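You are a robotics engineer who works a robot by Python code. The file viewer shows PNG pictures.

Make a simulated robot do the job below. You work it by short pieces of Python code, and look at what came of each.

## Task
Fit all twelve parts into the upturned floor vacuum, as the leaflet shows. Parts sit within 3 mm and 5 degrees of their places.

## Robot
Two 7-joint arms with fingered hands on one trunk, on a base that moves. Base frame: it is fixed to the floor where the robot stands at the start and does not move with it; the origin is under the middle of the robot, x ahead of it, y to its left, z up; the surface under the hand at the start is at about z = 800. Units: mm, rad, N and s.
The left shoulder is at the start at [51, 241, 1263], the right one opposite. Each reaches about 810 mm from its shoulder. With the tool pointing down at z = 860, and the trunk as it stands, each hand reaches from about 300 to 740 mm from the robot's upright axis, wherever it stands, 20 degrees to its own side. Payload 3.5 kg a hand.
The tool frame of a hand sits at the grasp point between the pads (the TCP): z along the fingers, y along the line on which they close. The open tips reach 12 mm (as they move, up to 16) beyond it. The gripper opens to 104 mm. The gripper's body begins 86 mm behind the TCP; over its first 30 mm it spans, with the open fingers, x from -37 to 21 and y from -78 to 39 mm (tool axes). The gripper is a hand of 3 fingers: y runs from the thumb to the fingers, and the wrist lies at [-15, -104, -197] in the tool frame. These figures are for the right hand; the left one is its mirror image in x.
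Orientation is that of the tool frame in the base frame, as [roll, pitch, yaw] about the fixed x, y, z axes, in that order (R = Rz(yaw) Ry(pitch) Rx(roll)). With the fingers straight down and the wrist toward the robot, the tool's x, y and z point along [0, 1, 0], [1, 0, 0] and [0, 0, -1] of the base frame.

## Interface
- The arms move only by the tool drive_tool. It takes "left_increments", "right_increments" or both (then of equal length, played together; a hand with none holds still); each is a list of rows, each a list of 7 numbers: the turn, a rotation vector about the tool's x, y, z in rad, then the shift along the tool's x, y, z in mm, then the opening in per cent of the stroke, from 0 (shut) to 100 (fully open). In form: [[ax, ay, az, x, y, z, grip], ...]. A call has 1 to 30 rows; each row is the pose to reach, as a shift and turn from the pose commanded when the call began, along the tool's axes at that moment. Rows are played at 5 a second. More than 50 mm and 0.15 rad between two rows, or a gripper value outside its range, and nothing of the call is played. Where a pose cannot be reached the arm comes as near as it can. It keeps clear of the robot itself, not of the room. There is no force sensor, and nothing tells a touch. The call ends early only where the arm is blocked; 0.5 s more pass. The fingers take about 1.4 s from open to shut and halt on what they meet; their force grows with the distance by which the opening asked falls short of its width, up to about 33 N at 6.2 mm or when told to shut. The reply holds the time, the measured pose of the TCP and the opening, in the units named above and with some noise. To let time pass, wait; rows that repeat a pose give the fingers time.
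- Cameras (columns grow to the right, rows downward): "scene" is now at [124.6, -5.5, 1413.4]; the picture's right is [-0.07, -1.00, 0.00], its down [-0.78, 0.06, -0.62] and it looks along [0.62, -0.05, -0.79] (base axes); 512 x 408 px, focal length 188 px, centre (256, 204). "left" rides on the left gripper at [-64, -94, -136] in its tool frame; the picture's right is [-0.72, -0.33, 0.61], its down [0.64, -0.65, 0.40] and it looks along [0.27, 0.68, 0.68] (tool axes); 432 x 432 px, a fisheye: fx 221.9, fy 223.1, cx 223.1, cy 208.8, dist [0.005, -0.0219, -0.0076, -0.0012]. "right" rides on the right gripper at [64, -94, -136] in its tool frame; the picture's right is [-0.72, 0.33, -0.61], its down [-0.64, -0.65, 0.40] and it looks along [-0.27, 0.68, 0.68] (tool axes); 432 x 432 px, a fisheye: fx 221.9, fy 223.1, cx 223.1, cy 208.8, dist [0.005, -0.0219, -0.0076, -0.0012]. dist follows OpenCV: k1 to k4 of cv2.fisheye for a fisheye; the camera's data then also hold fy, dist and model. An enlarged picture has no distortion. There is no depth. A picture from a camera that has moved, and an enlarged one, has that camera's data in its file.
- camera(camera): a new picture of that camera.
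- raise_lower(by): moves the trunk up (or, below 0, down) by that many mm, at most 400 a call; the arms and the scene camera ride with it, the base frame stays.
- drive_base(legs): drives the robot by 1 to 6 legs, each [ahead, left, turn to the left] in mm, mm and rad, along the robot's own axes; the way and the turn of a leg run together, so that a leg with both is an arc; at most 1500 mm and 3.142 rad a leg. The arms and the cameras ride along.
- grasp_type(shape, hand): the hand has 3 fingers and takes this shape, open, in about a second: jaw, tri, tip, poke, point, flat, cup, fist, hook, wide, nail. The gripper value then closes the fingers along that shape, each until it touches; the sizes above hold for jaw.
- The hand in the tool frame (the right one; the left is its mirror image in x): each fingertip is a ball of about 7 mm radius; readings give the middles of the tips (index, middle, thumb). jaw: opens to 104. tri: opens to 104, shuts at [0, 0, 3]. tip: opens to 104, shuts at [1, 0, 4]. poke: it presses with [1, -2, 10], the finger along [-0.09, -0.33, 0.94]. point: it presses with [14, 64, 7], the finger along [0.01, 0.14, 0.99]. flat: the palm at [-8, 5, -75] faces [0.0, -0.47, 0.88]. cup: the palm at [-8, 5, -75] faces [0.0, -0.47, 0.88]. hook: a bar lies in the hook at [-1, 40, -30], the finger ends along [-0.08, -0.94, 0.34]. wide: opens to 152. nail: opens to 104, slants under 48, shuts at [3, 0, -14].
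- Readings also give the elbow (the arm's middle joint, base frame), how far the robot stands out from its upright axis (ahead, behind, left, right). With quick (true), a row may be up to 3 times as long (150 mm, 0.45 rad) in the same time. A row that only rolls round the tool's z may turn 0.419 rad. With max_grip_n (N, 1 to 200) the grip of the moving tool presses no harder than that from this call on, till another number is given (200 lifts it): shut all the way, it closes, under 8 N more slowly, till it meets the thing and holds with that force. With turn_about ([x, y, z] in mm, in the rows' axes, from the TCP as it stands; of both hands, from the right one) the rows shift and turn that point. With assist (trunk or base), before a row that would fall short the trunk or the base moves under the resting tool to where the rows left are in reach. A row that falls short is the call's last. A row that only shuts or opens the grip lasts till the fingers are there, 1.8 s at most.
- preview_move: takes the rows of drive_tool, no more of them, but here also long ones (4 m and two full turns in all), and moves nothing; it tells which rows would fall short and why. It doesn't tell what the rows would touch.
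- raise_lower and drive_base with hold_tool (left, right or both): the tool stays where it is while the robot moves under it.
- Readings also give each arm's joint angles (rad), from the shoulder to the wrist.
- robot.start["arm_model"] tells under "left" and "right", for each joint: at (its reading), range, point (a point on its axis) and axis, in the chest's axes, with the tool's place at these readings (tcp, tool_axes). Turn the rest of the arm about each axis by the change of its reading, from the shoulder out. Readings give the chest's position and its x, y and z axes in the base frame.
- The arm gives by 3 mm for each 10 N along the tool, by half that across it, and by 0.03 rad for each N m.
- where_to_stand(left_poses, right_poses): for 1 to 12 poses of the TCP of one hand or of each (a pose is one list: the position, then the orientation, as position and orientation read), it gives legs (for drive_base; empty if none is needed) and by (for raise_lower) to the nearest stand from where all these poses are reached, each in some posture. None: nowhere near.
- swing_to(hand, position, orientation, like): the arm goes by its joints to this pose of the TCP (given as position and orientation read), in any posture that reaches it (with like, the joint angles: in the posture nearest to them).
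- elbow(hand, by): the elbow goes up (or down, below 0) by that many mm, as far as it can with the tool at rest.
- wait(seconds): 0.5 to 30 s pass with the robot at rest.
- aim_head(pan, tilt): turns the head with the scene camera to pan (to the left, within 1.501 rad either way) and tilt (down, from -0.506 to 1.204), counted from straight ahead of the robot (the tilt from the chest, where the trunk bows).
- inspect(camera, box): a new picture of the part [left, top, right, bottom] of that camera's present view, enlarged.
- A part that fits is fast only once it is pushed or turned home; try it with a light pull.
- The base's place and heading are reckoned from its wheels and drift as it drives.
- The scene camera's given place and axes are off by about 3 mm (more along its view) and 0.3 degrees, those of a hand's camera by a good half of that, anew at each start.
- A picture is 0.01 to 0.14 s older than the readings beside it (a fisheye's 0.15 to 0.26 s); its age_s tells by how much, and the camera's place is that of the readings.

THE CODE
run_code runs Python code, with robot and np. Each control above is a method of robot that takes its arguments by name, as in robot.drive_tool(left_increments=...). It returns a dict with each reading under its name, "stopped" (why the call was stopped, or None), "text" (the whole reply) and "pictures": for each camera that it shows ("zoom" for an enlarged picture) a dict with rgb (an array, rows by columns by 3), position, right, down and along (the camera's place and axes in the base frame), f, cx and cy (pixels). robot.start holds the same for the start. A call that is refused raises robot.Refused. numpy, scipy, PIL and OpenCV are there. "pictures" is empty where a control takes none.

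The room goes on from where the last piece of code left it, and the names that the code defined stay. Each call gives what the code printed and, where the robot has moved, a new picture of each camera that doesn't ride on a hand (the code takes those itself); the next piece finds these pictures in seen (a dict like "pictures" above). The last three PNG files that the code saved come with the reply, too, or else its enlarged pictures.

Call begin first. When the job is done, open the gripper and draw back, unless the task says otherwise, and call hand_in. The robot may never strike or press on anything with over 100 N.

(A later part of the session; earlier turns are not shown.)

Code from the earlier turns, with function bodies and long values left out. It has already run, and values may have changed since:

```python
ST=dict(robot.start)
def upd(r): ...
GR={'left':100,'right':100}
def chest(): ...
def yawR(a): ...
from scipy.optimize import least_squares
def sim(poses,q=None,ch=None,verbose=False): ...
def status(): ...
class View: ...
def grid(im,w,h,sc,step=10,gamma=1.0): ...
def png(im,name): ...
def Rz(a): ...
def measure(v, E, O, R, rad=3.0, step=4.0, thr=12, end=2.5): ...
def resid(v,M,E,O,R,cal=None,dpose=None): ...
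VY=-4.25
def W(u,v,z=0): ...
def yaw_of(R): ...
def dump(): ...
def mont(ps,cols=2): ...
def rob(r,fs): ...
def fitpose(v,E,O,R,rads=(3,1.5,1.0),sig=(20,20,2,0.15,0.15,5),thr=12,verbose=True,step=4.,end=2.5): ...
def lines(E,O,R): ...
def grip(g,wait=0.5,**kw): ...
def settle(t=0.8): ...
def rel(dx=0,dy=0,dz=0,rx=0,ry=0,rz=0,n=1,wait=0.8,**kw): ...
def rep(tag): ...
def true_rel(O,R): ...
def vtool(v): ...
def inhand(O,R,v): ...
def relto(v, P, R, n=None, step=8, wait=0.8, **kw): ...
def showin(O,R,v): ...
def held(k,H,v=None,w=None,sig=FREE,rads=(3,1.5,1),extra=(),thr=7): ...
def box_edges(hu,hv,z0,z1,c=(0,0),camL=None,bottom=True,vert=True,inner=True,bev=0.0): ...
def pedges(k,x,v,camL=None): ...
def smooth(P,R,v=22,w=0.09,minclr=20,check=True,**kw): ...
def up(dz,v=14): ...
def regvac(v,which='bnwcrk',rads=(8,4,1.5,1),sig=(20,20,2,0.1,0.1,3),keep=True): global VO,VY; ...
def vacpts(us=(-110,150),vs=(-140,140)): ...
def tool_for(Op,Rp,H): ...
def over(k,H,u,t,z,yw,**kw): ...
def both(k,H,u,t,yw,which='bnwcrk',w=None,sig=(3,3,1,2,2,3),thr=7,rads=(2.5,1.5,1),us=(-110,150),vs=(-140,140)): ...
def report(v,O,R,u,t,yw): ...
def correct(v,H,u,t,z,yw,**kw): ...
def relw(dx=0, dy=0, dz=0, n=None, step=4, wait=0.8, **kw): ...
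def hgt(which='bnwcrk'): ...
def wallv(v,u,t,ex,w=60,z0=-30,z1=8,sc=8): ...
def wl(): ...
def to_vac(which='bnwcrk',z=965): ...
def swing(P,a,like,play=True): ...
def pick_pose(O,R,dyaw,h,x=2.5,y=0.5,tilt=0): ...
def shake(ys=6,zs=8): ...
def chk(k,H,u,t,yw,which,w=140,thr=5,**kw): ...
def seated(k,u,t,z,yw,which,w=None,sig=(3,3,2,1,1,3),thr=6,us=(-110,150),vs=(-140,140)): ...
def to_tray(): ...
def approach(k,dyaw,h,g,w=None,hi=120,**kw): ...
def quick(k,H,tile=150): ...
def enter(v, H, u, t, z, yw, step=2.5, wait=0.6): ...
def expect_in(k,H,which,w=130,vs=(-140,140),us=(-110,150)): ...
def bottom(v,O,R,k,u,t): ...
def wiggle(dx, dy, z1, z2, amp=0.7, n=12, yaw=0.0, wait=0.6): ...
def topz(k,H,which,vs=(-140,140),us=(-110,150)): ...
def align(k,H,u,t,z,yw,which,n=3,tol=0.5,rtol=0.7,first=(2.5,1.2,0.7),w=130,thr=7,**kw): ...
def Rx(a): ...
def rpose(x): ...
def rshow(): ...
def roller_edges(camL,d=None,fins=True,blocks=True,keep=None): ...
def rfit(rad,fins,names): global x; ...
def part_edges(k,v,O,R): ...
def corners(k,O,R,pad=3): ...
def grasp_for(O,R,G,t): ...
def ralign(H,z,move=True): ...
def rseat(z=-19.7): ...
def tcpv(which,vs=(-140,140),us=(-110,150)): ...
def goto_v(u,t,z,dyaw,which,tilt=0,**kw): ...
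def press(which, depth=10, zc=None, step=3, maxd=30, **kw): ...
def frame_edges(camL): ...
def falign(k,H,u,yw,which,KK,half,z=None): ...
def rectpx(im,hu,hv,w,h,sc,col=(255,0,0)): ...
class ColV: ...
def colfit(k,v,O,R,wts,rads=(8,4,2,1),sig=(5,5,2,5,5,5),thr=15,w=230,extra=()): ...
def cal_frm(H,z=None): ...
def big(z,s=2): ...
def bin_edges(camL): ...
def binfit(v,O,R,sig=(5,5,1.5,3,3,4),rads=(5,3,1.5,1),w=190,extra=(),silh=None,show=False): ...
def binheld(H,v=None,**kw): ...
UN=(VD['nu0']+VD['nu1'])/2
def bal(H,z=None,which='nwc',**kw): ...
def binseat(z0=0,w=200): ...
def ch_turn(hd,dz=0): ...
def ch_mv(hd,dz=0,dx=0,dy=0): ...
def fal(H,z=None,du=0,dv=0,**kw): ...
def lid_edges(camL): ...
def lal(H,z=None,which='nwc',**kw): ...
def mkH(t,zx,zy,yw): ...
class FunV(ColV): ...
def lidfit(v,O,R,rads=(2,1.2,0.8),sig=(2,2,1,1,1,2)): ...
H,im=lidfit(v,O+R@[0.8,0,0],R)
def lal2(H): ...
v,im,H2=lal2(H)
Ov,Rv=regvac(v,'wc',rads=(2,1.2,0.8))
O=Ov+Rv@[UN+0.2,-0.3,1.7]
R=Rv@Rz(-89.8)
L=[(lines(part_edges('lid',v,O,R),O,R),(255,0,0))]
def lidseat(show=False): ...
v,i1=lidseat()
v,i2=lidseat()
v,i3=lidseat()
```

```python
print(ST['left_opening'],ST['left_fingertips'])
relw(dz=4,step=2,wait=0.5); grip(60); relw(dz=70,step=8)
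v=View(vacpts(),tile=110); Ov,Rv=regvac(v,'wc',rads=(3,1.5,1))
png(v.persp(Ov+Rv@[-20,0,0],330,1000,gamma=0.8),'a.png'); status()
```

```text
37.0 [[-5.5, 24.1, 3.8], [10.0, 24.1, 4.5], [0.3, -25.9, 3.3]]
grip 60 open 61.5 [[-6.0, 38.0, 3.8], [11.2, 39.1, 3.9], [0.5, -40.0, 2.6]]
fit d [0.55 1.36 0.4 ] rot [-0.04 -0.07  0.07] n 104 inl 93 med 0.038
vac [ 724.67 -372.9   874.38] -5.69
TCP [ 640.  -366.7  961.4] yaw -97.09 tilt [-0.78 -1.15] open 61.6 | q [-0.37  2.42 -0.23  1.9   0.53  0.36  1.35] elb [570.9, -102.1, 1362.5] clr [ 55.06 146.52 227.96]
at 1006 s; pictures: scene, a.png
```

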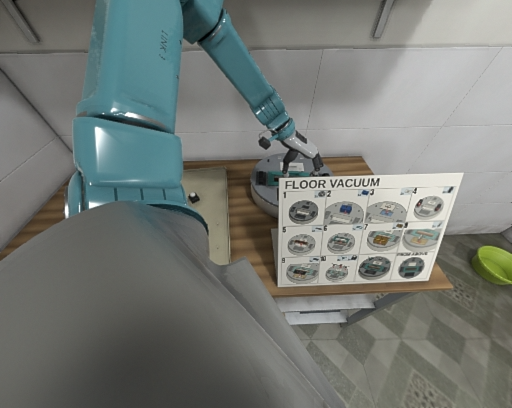

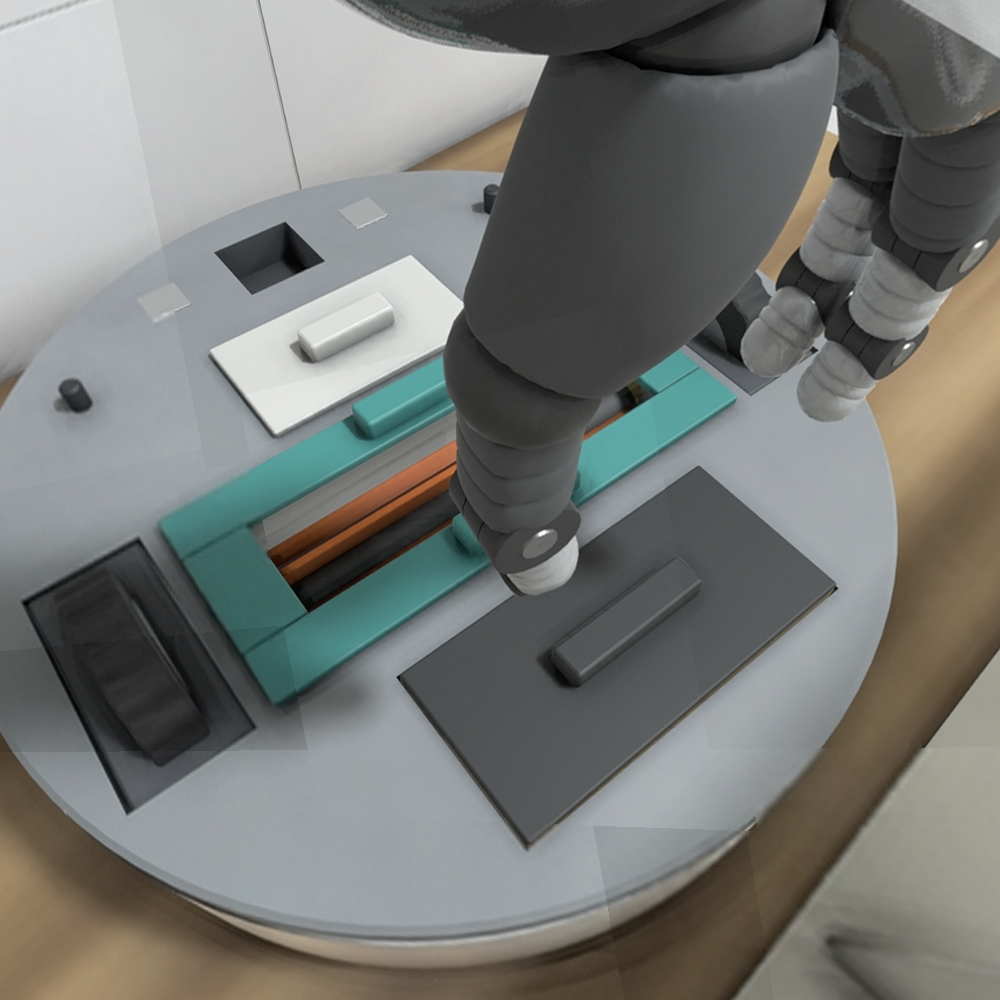

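```python
smooth([690,-325,960],-96); to_tray()
grip(60)
smooth([720,110,930],-10,v=30); smooth([720,110,880],-10); settle()
pts=np.array([[x,y,810] for x in(620,860) for y in(-30,250)]+[[740,110,810]],float)
v=View(pts,tile=80); vA=v
png(grid(v.ortho([740,110,812],0,280,260,4),280,260,4,gamma=0.8),'a.png')
png(v.persp([689,107,812],130,900,gamma=0.8),'b.png'); png(v.persp([796,176,812],130,900,gamma=0.8),'c.png')
```

```text
TCP [ 691.4 -325.4  959.8] yaw -95.84 tilt [-0.32 -0.29] open 61.6 | q [-0.34  2.38 -0.36  1.77  0.48  0.5   1.33] elb [575.1, -85.4, 1356.4] clr [108.1  145.83 181.7 ]
TCP [ 698.2 -198.7  966. ] yaw -50.07 tilt [ 0.34 -0.05] open 61.6 | q [ 0.27  2.32 -0.88  2.2   0.7  -0.11  1.45] elb [529.4, 34.0, 1371.7] clr [109.23 151.57 199.21]
base [84.6, -147.9, -0.444] None
TCP [619.7 155.6 965.3] yaw -15.92 tilt [0.24 0.29] open 61.6 | q [ 0.27  2.32 -0.88  2.2   0.7  -0.11  1.45] elb [347.9, 254.7, 1373.3] clr [372.59 150.95 259.64]
q1 [-0.28  0.94  0.96  2.2   1.12 -1.61  0.23] 0.1 clr [247.55 135.21 198.1 ] tcp min [617.97   2.65 953.86] max [ 686.05  156.   1012.92] ymax 302
None
TCP [617.3 157.1 999.3] yaw -15.0 tilt [-0.15 -0.2 ] open 61.6 | q [-0.28  0.94  0.97  2.2   1.12 -1.61  0.23] elb [317.1, 291.6, 1028.9] clr [372.67 173.81 262.05]
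grip 60 open 61.6 [[-6.0, 38.0, 3.8], [11.2, 39.1, 3.9], [0.5, -40.0, 2.6]]
TCP [720.7 107.4 930. ] yaw -9.79 tilt [-0.01  0.12] open 61.6 | q [ 0.06  1.16  0.24  1.89  0.92 -1.25  0.48] elb [384.0, 281.4, 1065.4] clr [326.5  116.88 157.53]
TCP [719.2 110.1 880.5] yaw -10.36 tilt [-0.01  0.12] open 61.6 | q [ 0.01  1.09  0.2   1.84  0.85 -1.14  0.45] elb [375.5, 276.1, 1043.5] clr [333.13  66.3  158.32]
at 1022 s; pictures: scene, a.png, b.png, c.png
```

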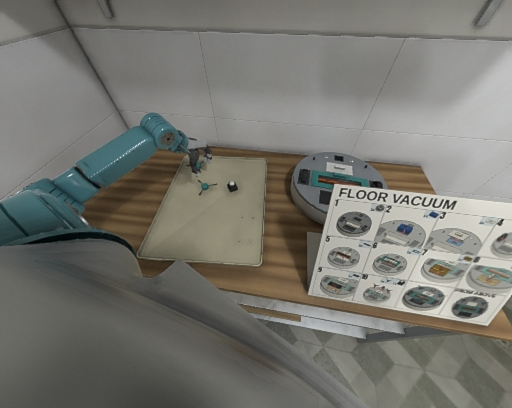

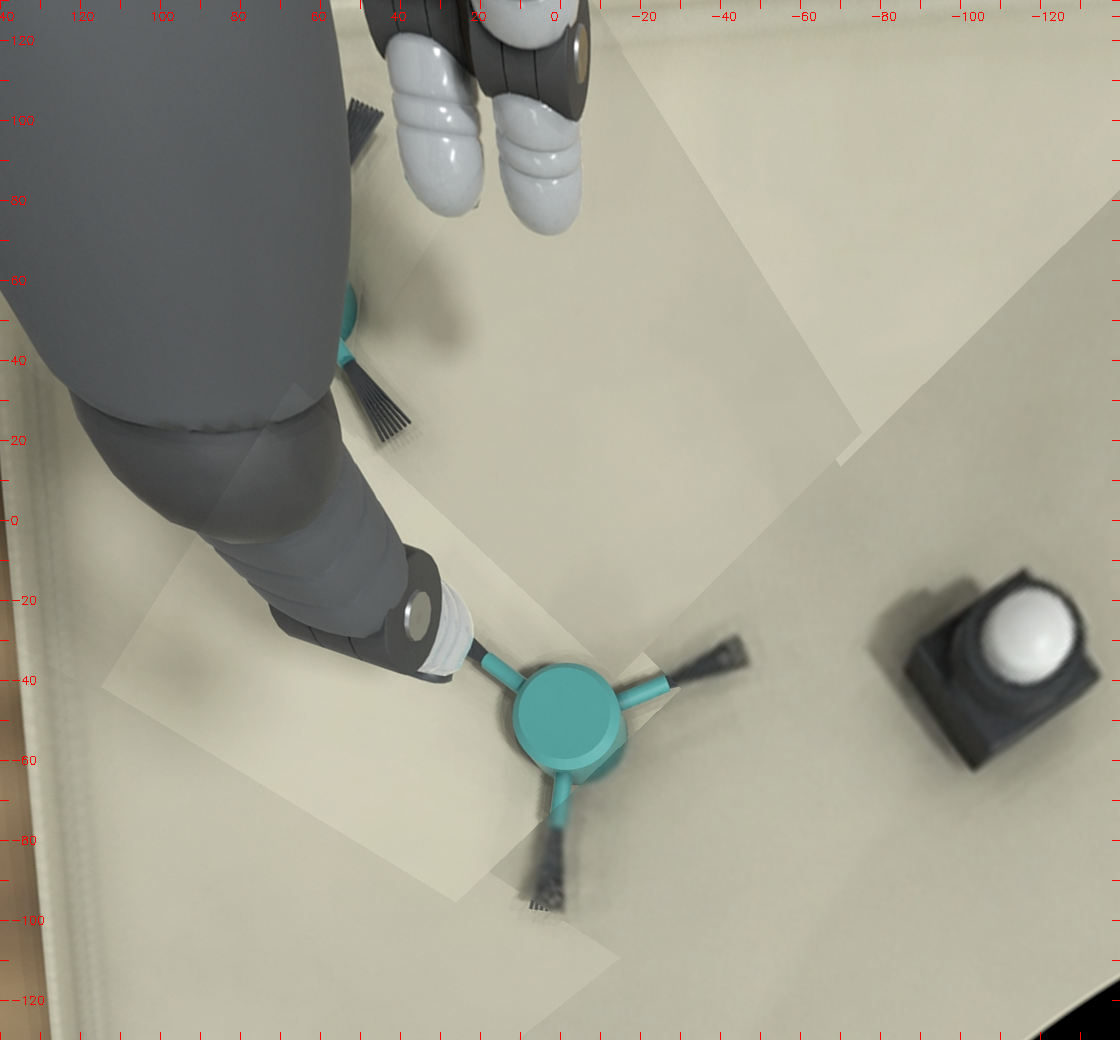

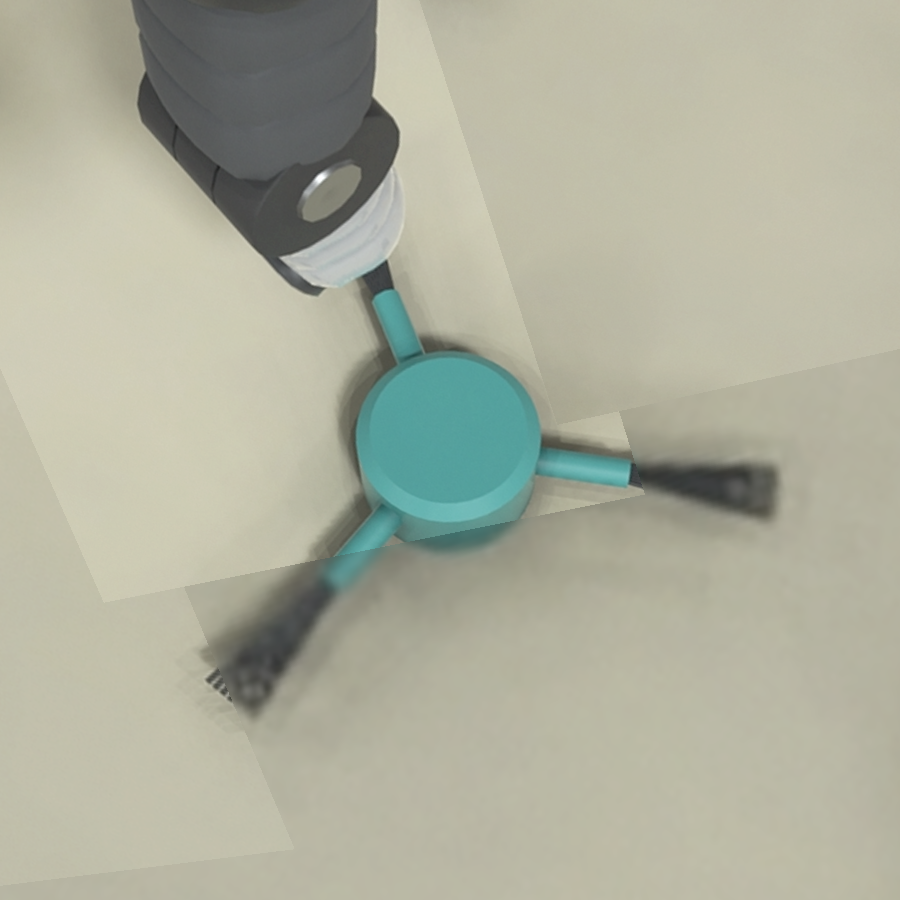

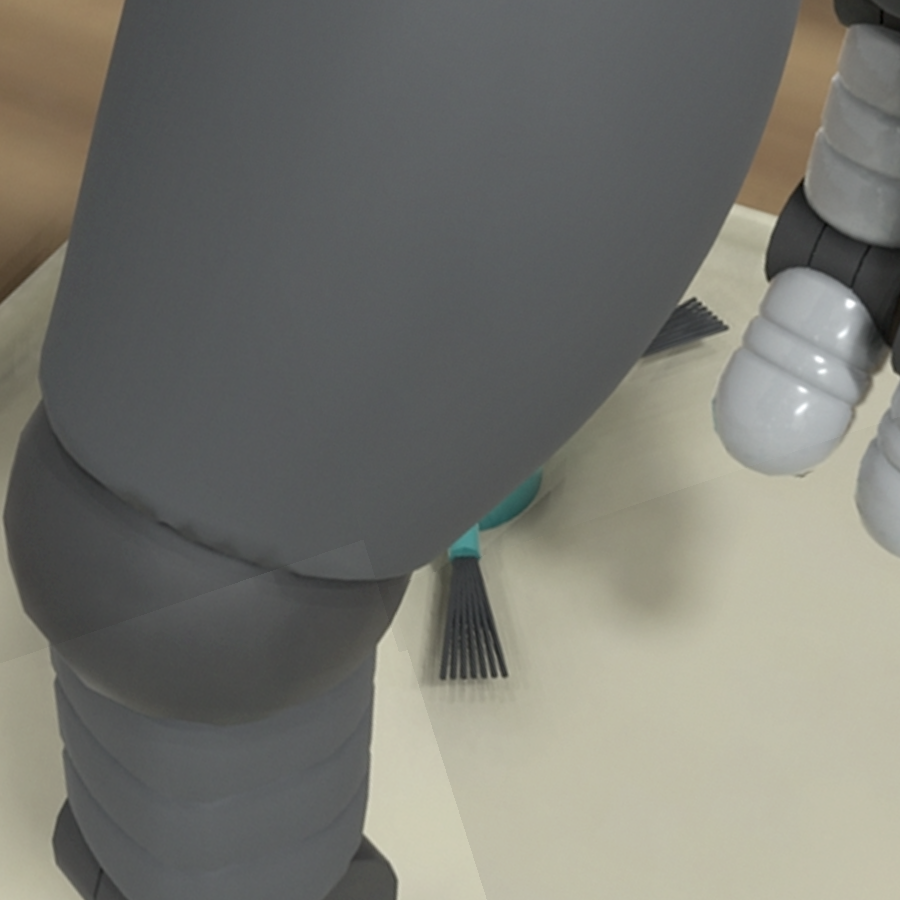

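```python
B1=np.array([688.5,106.5,812.]); B2=np.array([795.7,176.5,812.])
def brview(B,tile=60,r=52): return View(B+np.array([[r*np.cos(a),r*np.sin(a),z] for a in np.arange(0,6.28,0.5) for z in(-7,10)]),tile=tile)
grip(100)
smooth([640,60,865],-10,v=25); settle()
v1=brview(B1); v1b=brview(B2); png(v1.persp(B1,110,1000,gamma=0.8),'a.png')
smooth([740,150,875],-10,v=25); settle()
v2=brview(B1); v2b=brview(B2); png(v2.persp(B1,110,1000,gamma=0.8),'b.png'); png(v2b.persp(B2,110,1000,gamma=0.8),'c.png')
for v in(v1,v2): print(v.frame()[0])
```

```text
grip 100 open 98.6 [[-6.0, 58.9, 3.1], [10.5, 59.2, 4.3], [-0.1, -58.8, 2.1]]
TCP [640.7  61.1 865.6] yaw -9.73 tilt [ 0.2  -0.38] open 98.6 | q [-0.2   0.97  0.26  2.19  0.64 -1.26  0.67] elb [331.6, 277.3, 1017.4] clr [270.51  51.19 237.13]
TCP [739.2 150.8 874.8] yaw -10.02 tilt [-0.03  0.01] open 98.6 | q [ 0.02  1.11  0.22  1.68  0.94 -1.07  0.31] elb [376.8, 279.0, 1051.7] clr [372.67  61.02 138.16]
[540.9   15.72 999.98]
[ 641.29  103.75 1007.17]
at 1033 s; pictures: scene, a.png, b.png, c.png
```

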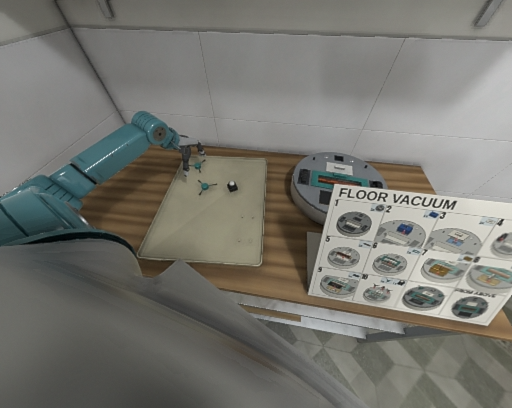

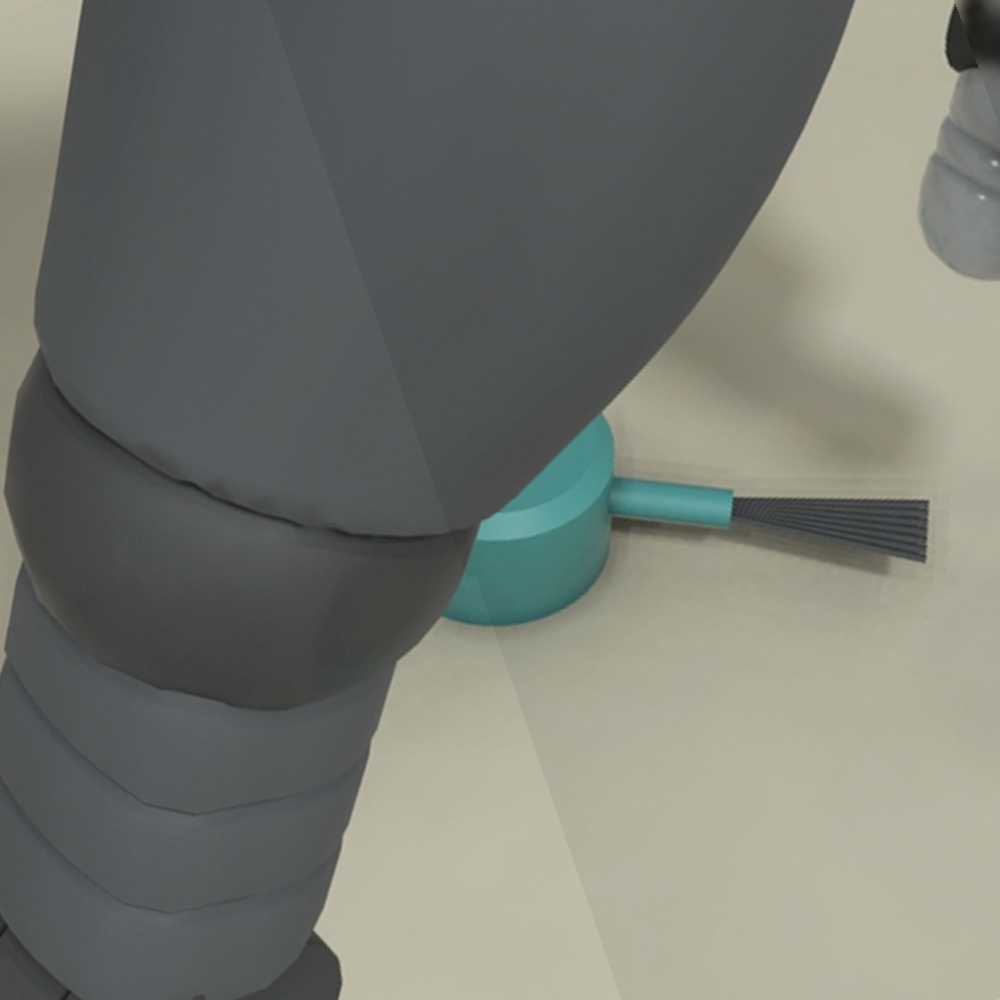

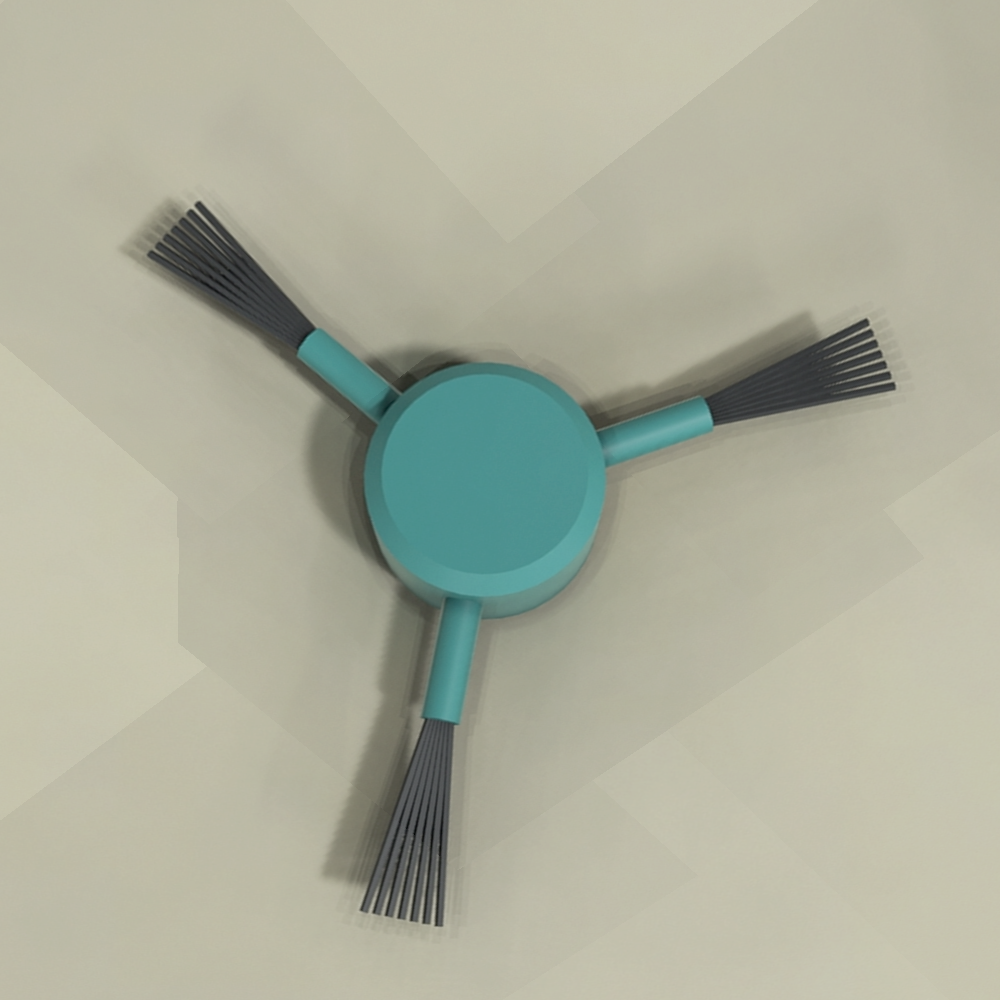

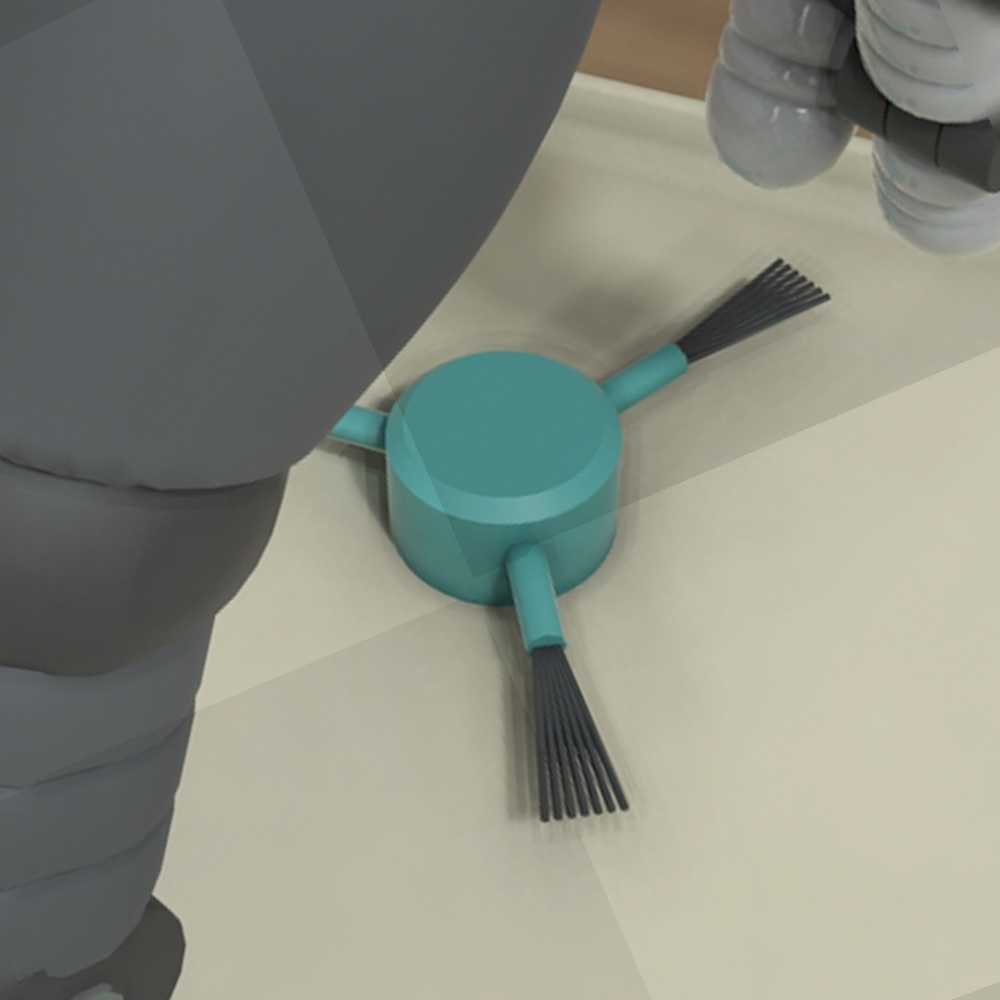

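```python
up(50)
ims=[]
for sh in('tri','tip'):
    upd(robot.grasp_type(shape=sh,hand='left')); GR['left']=100; print(sh)
    for g in(60,40,25,18): grip(g,max_grip_n=8)
    v=View(); p_,Rt=vtool(v); v.add(p_+np.array([[x,y,z] for x in(-30,30) for y in(-40,40) for z in(-40,15)])@Rt.T,110); ims.append(v.persp(p_,110,600,gamma=0.8))
png(mont(ims),'a.png')
```

```text
TCP [739.5 150.9 924.8] yaw -9.9 tilt [-0.03  0.01] open 98.6 | q [ 0.02  1.18  0.29  1.74  1.   -1.17  0.33] elb [385.5, 288.1, 1072.9] clr [372.36 109.05 138.79]
tri
grip 60 open 61.9 [[-8.8, 37.8, 3.6], [9.0, 38.2, 3.5], [0.1, -39.0, 2.8]]
grip 40 open 42.0 [[-8.5, 27.2, 4.4], [8.8, 28.1, 4.2], [-0.5, -28.5, 2.6]]
grip 25 open 26.1 [[-8.9, 20.7, 4.8], [9.1, 20.4, 3.4], [0.2, -21.3, 3.4]]
grip 18 open 19.9 [[-9.3, 15.7, 2.7], [9.3, 15.3, 3.8], [-0.6, -17.6, 3.4]]
tip
grip 60 open 61.5 [[-0.2, 37.9, 4.2], [9.2, -3.9, -47.1], [-1.0, -39.1, 2.5]]
grip 40 open 42.5 [[-0.6, 27.7, 4.3], [9.2, -3.9, -47.1], [-0.1, -28.5, 3.4]]
grip 25 open 24.9 [[0.7, 19.9, 3.8], [8.7, -3.5, -46.8], [-0.2, -20.5, 3.2]]
grip 18 open 16.9 [[0.1, 16.3, 4.2], [8.7, -3.5, -46.8], [0.1, -17.1, 2.5]]
at 1051 s; pictures: scene, a.png
```

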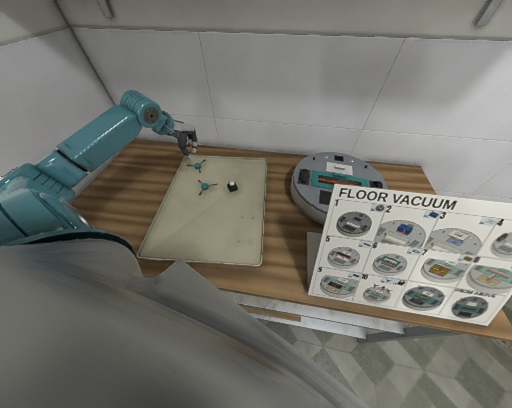

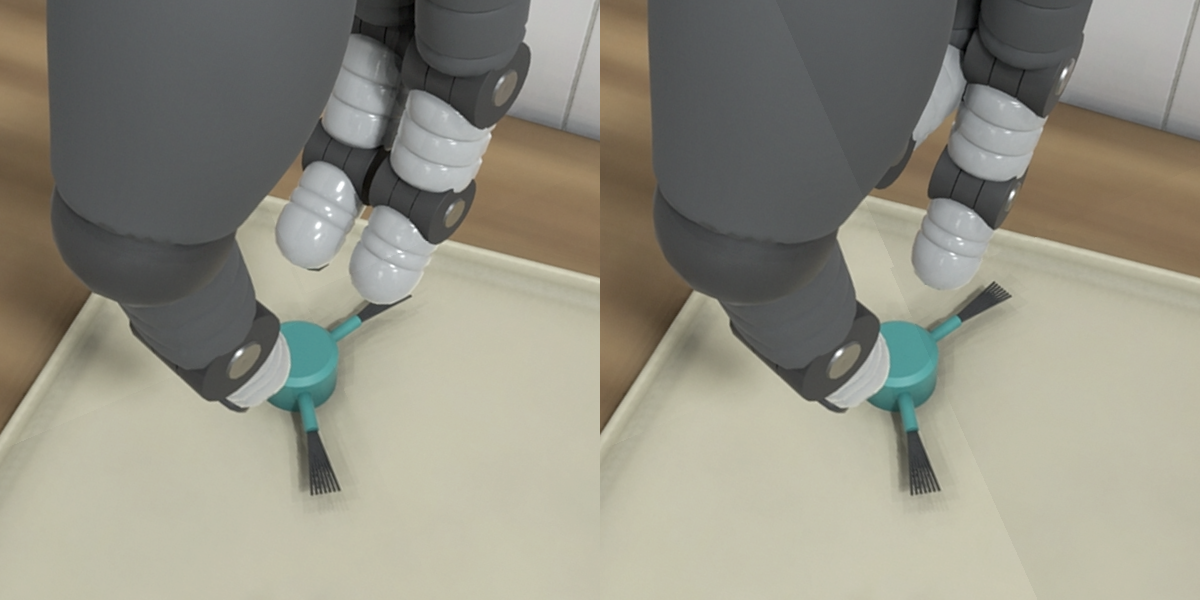

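```python
BP=dict(rh=12.7,rt=11.0,ch=1.8,ht=15.5,za=-5.5,sl=-0.1,ra=2.0,rl=26.)
def brush_edges(camL,P=None,inner=False,hid=False):
    P=P or BP; E=[]; c=np.array(camL,float); az=np.arctan2(c[1],c[0]); tanv=np.hypot(c[0],c[1])/c[2]
    def seg(r,z,a,da=0.12):
        a_=np.array([r*np.cos(a-da),r*np.sin(a-da),z])/[np.cos(da),np.cos(da),1]; b_=np.array([r*np.cos(a+da),r*np.sin(a+da),z])/[np.cos(da),np.cos(da),1]
        n=np.cross(b_-a_,c-(a_+b_)/2); n/=np.linalg.norm(n); 
        if n@[np.cos(a),np.sin(a),0]<0: n=-n
        return (a_,b_,n,-1)
    for a in np.arange(0,2*np.pi,np.pi/18):
        rel_=np.cos(a-az); near_arm=min(abs((a-k*2*np.pi/3+np.pi)%(2*np.pi)-np.pi) for k in range(3))
        if rel_<-0.08:
            if near_arm<0.3: continue
            useTop=(P['rt']+P['ch']*tanv*(-rel_))>P['rh']
            E.append(seg(P['rt'],0,a) if useTop else seg(P['rh'],-P['ch'],a))
        elif rel_>0.2 and not hid:
            if near_arm<0.45: continue
            E.append(seg(P['rh'],-P['ht'],a))
    d=np.hypot(c[0],c[1])
    if d>25:
        for s in(1,-1):
            a=az+s*np.arccos(P['rh']/d); n=np.array([np.cos(a),np.sin(a),0]); E.append((n*P['rh']+[0,0,-P['ht']],n*P['rh']+[0,0,-P['ch']],n,-1))
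    for k in range(3):
        a=k*2*np.pi/3; u=np.array([np.cos(a),np.sin(a),P['sl']]); p0=np.array([P['rh']*np.cos(a),P['rh']*np.sin(a),P['za']])
        A=p0+u*1.5; B=p0+u*(P['rl']-P['rh']+0.8); n=np.cross(B-A,c-A); n/=np.linalg.norm(n)
        for s in(1,-1): E.append((A+s*n*P['ra'],B+s*n*P['ra'],s*n,-1))
    return E
def tealv(v): return FunV(v,lambda a:60+300*np.clip((0.55*a[...,1]+0.45*a[...,2]-a[...,0])/(a[...,1]+15),-0.1,0.35))
def brfit(v,O,R,rads=(3,1.5,1,0.8),sig=(5,5,1,0.1,0.1,10),w=110,extra=(),hid=False,pic=True):
    cv_=tealv(v)
    for rd in rads:
        E=brush_edges(R.T@(v.frame()[0]-O),hid=hid); O,R=fitpose(cv_,E,O,R,rads=(rd,),sig=sig,thr=20,step=1.5,end=2.0,verbose=rd==rads[-1])
    print('brush at',O,'yaw',round(yaw_of(R),2),'tilt',np.degrees(R[:2,2]))
    return O,R,(v.persp(O+R@[0,0,-7],w,900,lines=[(lines(brush_edges(R.T@(v.frame()[0]-O),hid=hid),O,R),(255,0,0))]+list(extra),gamma=0.8) if pic else None)
Oa,Ra,p=brfit(v2,np.array([688.5,107.5,820.7]),Rz(54)); png(p,'a.png')
Ob,Rb,p=brfit(v2b,np.array([795.7,176.5,820.7]),Rz(-30),rads=(4,3,1.5,1,0.8)); png(p,'b.png')
```

```text
fit d [-0.04 -0.    0.17] rot [ 0.01 -0.    0.  ] n 87 inl 86 med 0.079
brush at [688.48 108.07 823.13] yaw 52.78 tilt [-0.01 -0.02]
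fit d [-0.04 -0.02  0.07] rot [-0.   -0.   -0.02] n 71 inl 63 med 0.074
brush at [797.98 177.1  821.7 ] yaw -25.04 tilt [-0.01  0.04]
at 1051 s; pictures: a.png, b.png
```

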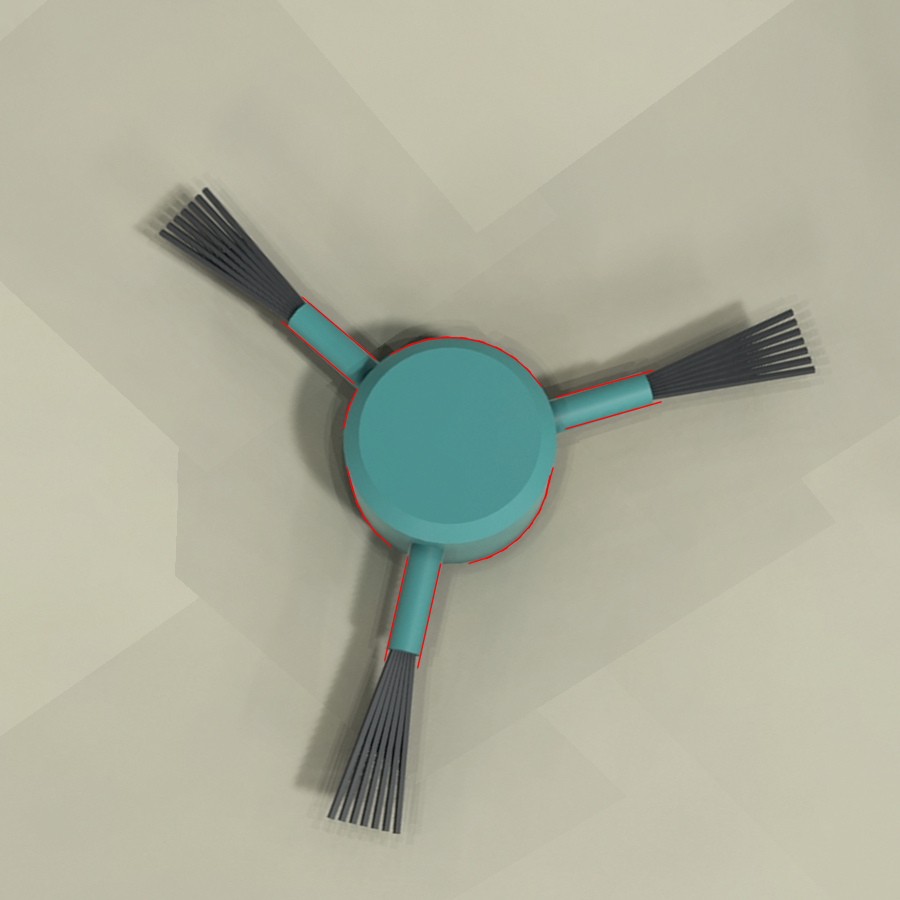

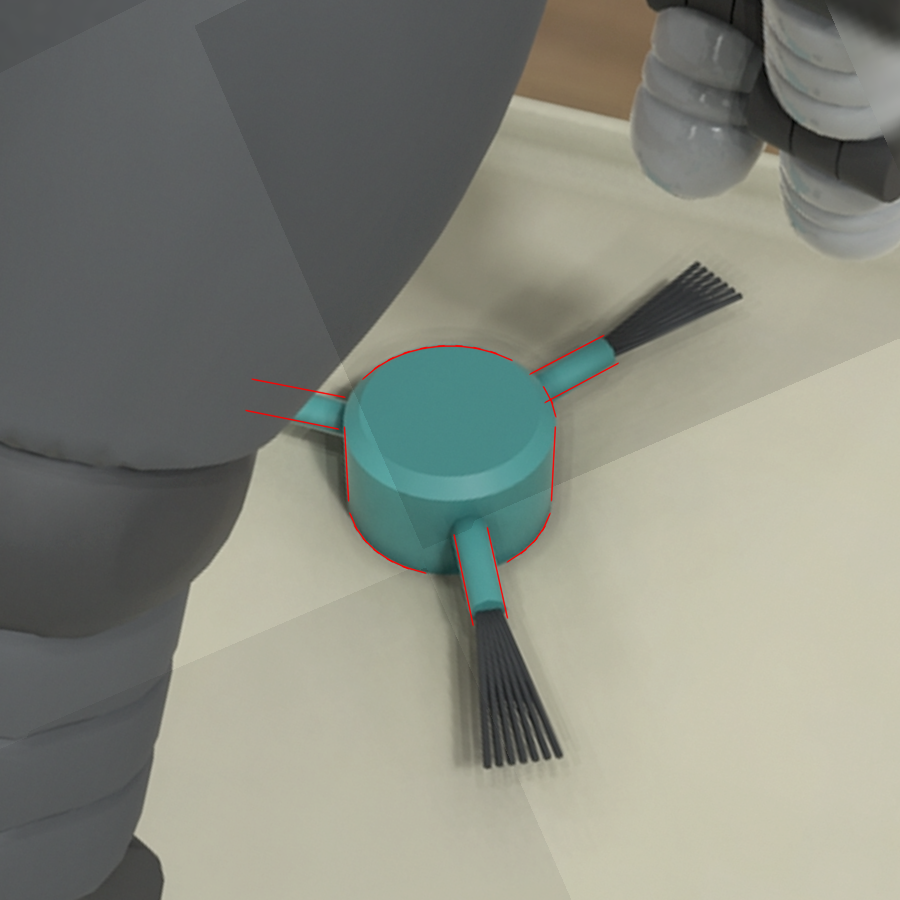

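```python
v3b=brview(B2); v3=brview(B1)
VS=[(v2,0),(v1,0),(vA,0),(v3,0),(v2b,1)]
names=['rh','ht','za','sl','ra']
poses=[]
for v,b in VS:
    O,R,_=brfit(v,(Oa,Ob)[b]*[1,1,0]+[0,0,820.7],(Ra,Rb)[b],sig=(3,3,0.1,0.1,0.1,2),pic=False); poses.append([*O,yaw_of(R)])
poses=np.array(poses)
for it in range(3):
    Ms=[];Es=[];CL=[]
    for (v,b),ps in zip(VS,poses):
        O=ps[:3];R=Rz(ps[3]); cl=R.T@(v.frame()[0]-O); E=brush_edges(cl); Ms.append(measure(tealv(v),E,O,R,1.0,step=1.5,thr=20,end=2.0)); CL.append(cl); Es.append(len(E))
    def f(x):
        P=dict(BP); P.update(zip(names,x[:5])); P['rt']=P['rh']-1.75; ps=x[5:].reshape(-1,4); out=[]
        for i,(v,b) in enumerate(VS):
            E=brush_edges(CL[i],P)
            if len(E)!=Es[i]: E=brush_edges(CL[i],BP)
            out.append(rob(resid(v,Ms[i],E,ps[i,:3],Rz(ps[i,3])),0.15)); out.append([0.3*(ps[i,2]-P['ht']-805.2)/0.6])
            if b==0: out.append(0.3*(ps[i]-ps[0])/[0.8,0.8,0.8,0.3])
        return np.concatenate(out)
    s=least_squares(f,np.concatenate([[BP[n] for n in names],poses.ravel()])); BP.update(zip(names,map(float,s.x[:5]))); BP['rt']=BP['rh']-1.75; poses=s.x[5:].reshape(-1,4)
    print({k:round(x,2) for k,x in BP.items()}); 
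print(poses)
Ob,Rb,p=brfit(v2b,poses[4,:3],Rz(poses[4,3]),rads=(1,0.8)); png(p,'a.png')
O_,R_,p=brfit(v1,poses[1,:3],Rz(poses[1,3]),rads=(1,0.8)); png(p,'b.png')
```

```text
fit d [-0.01  0.    0.02] rot [-0.  0.  0.] n 87 inl 82 med 0.085
brush at [689.01 108.08 820.79] yaw 52.76 tilt [0. 0.]
fit d [-0.02  0.01  0.  ] rot [ 0.   -0.    0.03] n 30 inl 25 med 0.087
brush at [688.63 107.02 820.71] yaw 52.96 tilt [-0.02 -0.02]
fit d [-0.01  0.    0.01] rot [ 0.01 -0.   -0.01] n 81 inl 61 med 0.162
brush at [688.35 106.93 820.75] yaw 52.81 tilt [-0.05 -0.07]
fit d [-0.02  0.    0.01] rot [-0.    0.01  0.  ] n 87 inl 68 med 0.135
brush at [688.13 106.5  820.8 ] yaw 52.71 tilt [0.01 0.03]
fit d [-0.    0.    0.01] rot [-0.01 -0.   -0.  ] n 71 inl 64 med 0.096
brush at [798.63 177.42 820.74] yaw -24.88 tilt [-0.04  0.07]
{'rh': 12.87, 'rt': 11.12, 'ch': 1.8, 'ht': 15.72, 'za': -6.82, 'sl': -0.01, 'ra': 2.09, 'rl': 26.0}
{'rh': 12.89, 'rt': 11.14, 'ch': 1.8, 'ht': 15.66, 'za': -6.79, 'sl': -0.01, 'ra': 2.09, 'rl': 26.0}
{'rh': 12.89, 'rt': 11.14, 'ch': 1.8, 'ht': 15.66, 'za': -6.79, 'sl': -0.01, 'ra': 2.09, 'rl': 26.0}
[[689.13 108.11 820.87  52.78]
 [688.95 107.36 820.77  52.86]
 [688.52 107.02 820.72  52.8 ]
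 [688.23 106.57 821.03  52.74]
 [799.2  177.71 820.49 -24.93]]
fit d [ 0.19  0.09 -0.24] rot [ 0. -0.  0.] n 71 inl 69 med 0.034
brush at [799.8  177.98 819.75] yaw -24.92 tilt [-0.01 -0.  ]
fit d [-0.07 -0.04  0.1 ] rot [ 0.    0.   -0.02] n 30 inl 30 med 0.02
brush at [688.63 107.21 820.97] yaw 53.41 tilt [ 0. -0.]
at 1051 s; pictures: a.png, b.png
```

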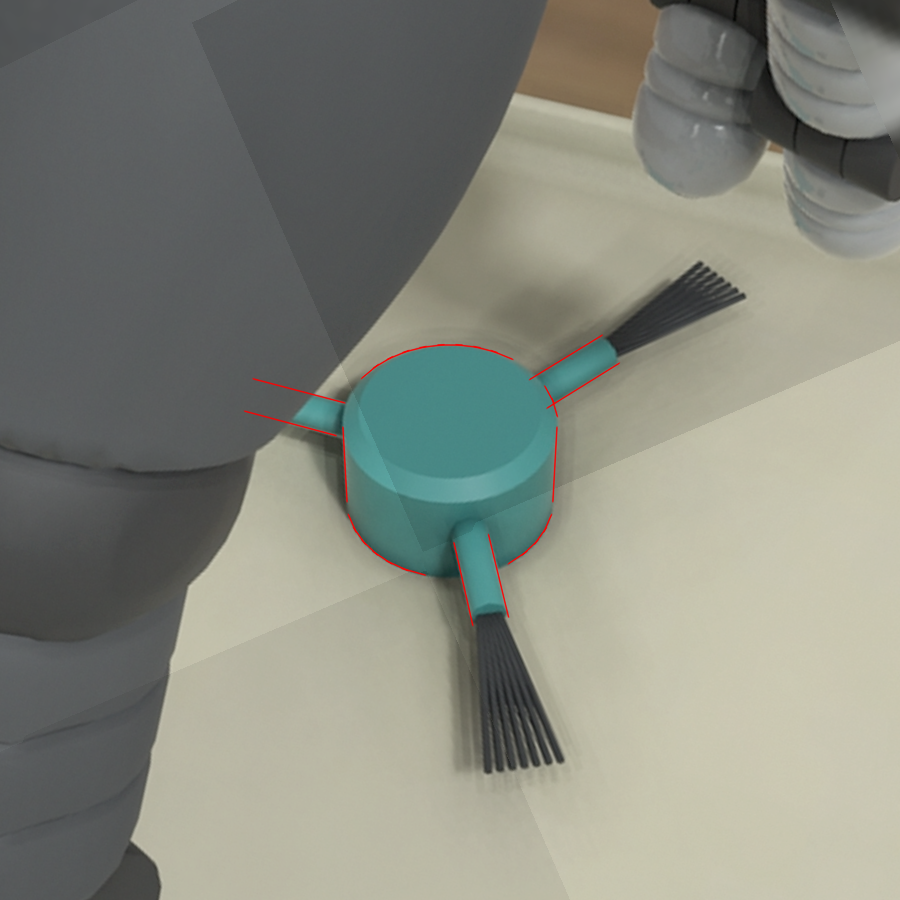

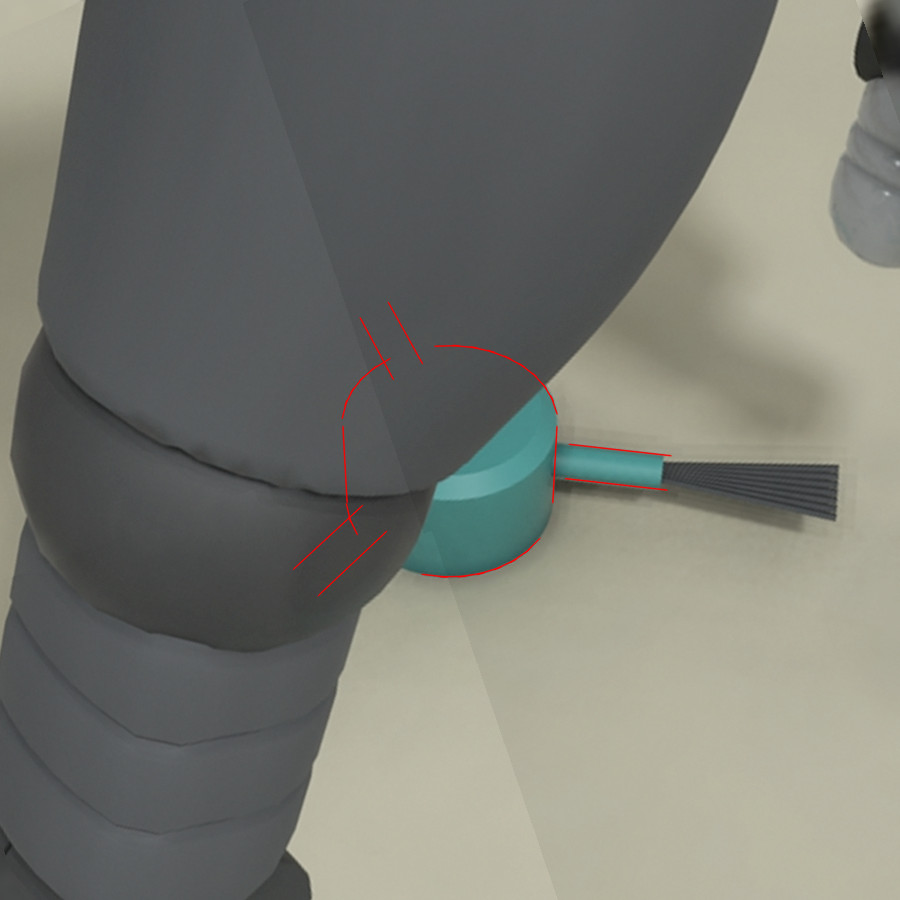

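```python
BR=[(np.array([688.6,107.2,820.9]),-67.2),(np.array([799.0,177.6,820.9]),-24.9)]
for O,a in BR: print(sim([(O+[0,0,80],yawR(a)),(O,yawR(a))],verbose=True))
c0,C0=chest(); B0=np.array([*ST['robot x, y, heading'][:2],0]); h0=np.degrees(ST['robot x, y, heading'][2])
chB=ch_turn(-60); qB=np.array([-0.38,0.93,0.92,2.19,1.09,-1.47,0.21])
for t in(93.2,-93.2): print('peg',t,sim([(W(105,t,80),yawR(VY-60)),(W(105,t,15),yawR(VY-60))],q=qB,ch=chB,verbose=True))
for a in(0,-90): print('cas',a,sim([(W(136.7,0,80),yawR(VY+a)),(W(136.7,0,5),yawR(VY+a))],q=qB,ch=chB,verbose=True))
```

```text
[688.6 107.2 900.9] [ 0.11  1.17  0.19  1.56  1.64 -1.27 -0.86] elb [ 392.86  280.57 1069.96] [372.67  86.9  219.84]
  [688.6 107.2 820.9] [ 0.14  1.05  0.08  1.43  1.57 -1.18 -1.  ] elb [ 387.93  263.52 1034.19] [372.67   6.9  219.84]
(array([ 0.14,  1.05,  0.08,  1.43,  1.57, -1.18, -1.  ]), array([372.67,   6.9 , 143.56,   0.73]), np.float64(0.0029055553682272206))
  [799.  177.6 900.9] [ 0.5   1.14 -0.07  1.23  1.27 -1.09 -0.31] elb [ 432.54  253.76 1072.52] [372.67  86.9   83.5 ]
  [799.  177.6 820.9] [ 0.48  1.02 -0.1   1.08  1.24 -0.95 -0.44] elb [ 431.61  234.48 1039.82] [372.67   6.9   83.48]
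(array([ 0.48,  1.02, -0.1 ,  1.08,  1.24, -0.95, -0.44]), array([372.67,   6.9 ,  83.48,   0.89]), np.float64(0.026237698518206443))
  [ 838.39 -290.57  953.98] [ 0.57  1.3  -0.21  1.32  1.46 -1.11 -0.32] elb [ 607.88    2.01 1115.8 ] [198.07 139.98  69.2 ]
  [ 838.39 -290.57  888.98] [ 0.47  1.23 -0.22  1.27  1.45 -0.98 -0.38] elb [ 601.71   -1.39 1090.45] [192.7   74.98  69.2 ]
peg 93.2 (array([ 0.47,  1.23, -0.22,  1.27,  1.45, -0.98, -0.38]), array([110.4 ,  74.98,  69.2 ,   0.4 ]), np.float64(0.07850648215134946))
  [ 819.91 -476.06  953.98] [ 1.21  0.75 -0.48  0.92  0.98 -1.22 -0.26] elb [ 603.56 -174.73 1093.34] [ 74.13 139.97  87.71]
  [ 819.91 -476.06  888.98] [ 1.11  0.72 -0.48  0.84  0.99 -1.08 -0.32] elb [ 594.35 -175.91 1069.63] [65.95 74.98 87.69]
peg -93.2 (array([ 1.11,  0.72, -0.48,  0.84,  0.99, -1.08, -0.32]), array([65.95, 74.98, 87.69,  0.37]), np.float64(0.29438252853082725))
  [ 860.69 -386.46  953.98] [ 1.07  0.85 -0.48  1.2   0.43 -1.5   0.89] elb [ 606.71 -137.76 1077.05] [ 98.29 139.98  16.6 ]
  [ 860.69 -386.46  878.98] [ 0.95  0.81 -0.49  1.13  0.4  -1.34  0.95] elb [ 595.64 -134.77 1050.39] [95.59 64.98 16.6 ]
cas 0 (array([ 0.95,  0.81, -0.49,  1.13,  0.4 , -1.34,  0.95]), array([91.71, 64.98, 16.6 ,  0.36]), np.float64(0.11243220903651843))
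  [ 860.69 -386.46  953.98] [ 1.35  0.82 -0.37  0.51  1.21 -1.47 -1.17] elb [ 616.44 -162.79 1131.77] [ 98.49 142.35  22.61]
  [ 860.69 -386.46  878.98] [-1.07  2.43  1.21  0.25  2.05 -1.89 -2.4 ] elb [ 597.29 -203.62 1258.1 ] [148.33 267.87  48.9 ]
cas -90 (array([-1.07,  2.43,  1.21,  0.25,  2.05, -1.89, -2.4 ]), array([87.51, 83.24, 19.62,  0.08]), np.float64(456.8183055329669))
at 1051 s; pictures: none, as the robot has not moved
```

```python
upd(robot.grasp_type(shape='tri',hand='left')); GR['left']=100; grip(36)
def br_approach(O,a):
    R=Rz(a)
    smooth(*pick_pose(O,R,0,80,x=0,y=0.5),v=25); smooth(*pick_pose(O,R,0,24,x=-8,y=0.5)); settle()
    v=brview(O-[0,0,8],tile=70,r=30); O,R,p=brfit(v,O,R,rads=(4,3,1.5,1,0.8),sig=(5,5,0.4,0.1,0.1,5)); showin(O,R,v); png(p,'a.png')
    relto(v,*pick_pose(O,R,0,10,x=0,y=0.5),step=4)
    v=brview(O-[0,0,8],tile=70,r=30); O,R,p=brfit(v,O,R,rads=(2,1.5,1,0.8),sig=(3,3,0.4,0.1,0.1,3)); showin(O,R,v); png(p,'b.png')
    return v,O,R
v,O,R=br_approach(*BR[1])
```

```text
grip 36 open 38.4 [[-9.0, 25.7, 4.2], [9.1, 26.1, 4.2], [-0.2, -27.5, 2.5]]
TCP [799.1 175.8 900.9] yaw -24.97 tilt [-0.01  0.07] open 38.4 | q [ 0.5   1.12 -0.05  1.23  1.25 -1.1  -0.31] elb [435.4, 252.9, 1069.4] clr [372.73  85.42  84.2 ]
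TCP [802.8 186.4 844.6] yaw -24.97 tilt [-0.01  0.07] open 38.4 | q [ 0.49  1.04 -0.07  1.09  1.24 -1.01 -0.44] elb [433.6, 238.6, 1047.9] clr [372.67  29.42  81.04]
fit d [ 0.01  0.   -0.01] rot [0.   0.01 0.  ] n 69 inl 69 med 0.042
brush at [799.18 178.21 820.47] yaw -24.81 tilt [ 0.03 -0.01]
in hand [-8.35  0.06 24.12] z-axis [ 0.22 -0.08] x-axis yaw 89.87
rel [-8.31 -0.46 14.12] [-0.12 -0.22 -0.13]
fit d [ 0.02  0.   -0.04] rot [0. 0. 0.] n 65 inl 63 med 0.057
brush at [798.36 178.3  820.03] yaw -24.92 tilt [ 0.04 -0.01]
in hand [ 0.38  1.43 10.44] z-axis [ 0.12 -0.09] x-axis yaw 89.95
at 1061 s; pictures: scene, a.png, b.png
```

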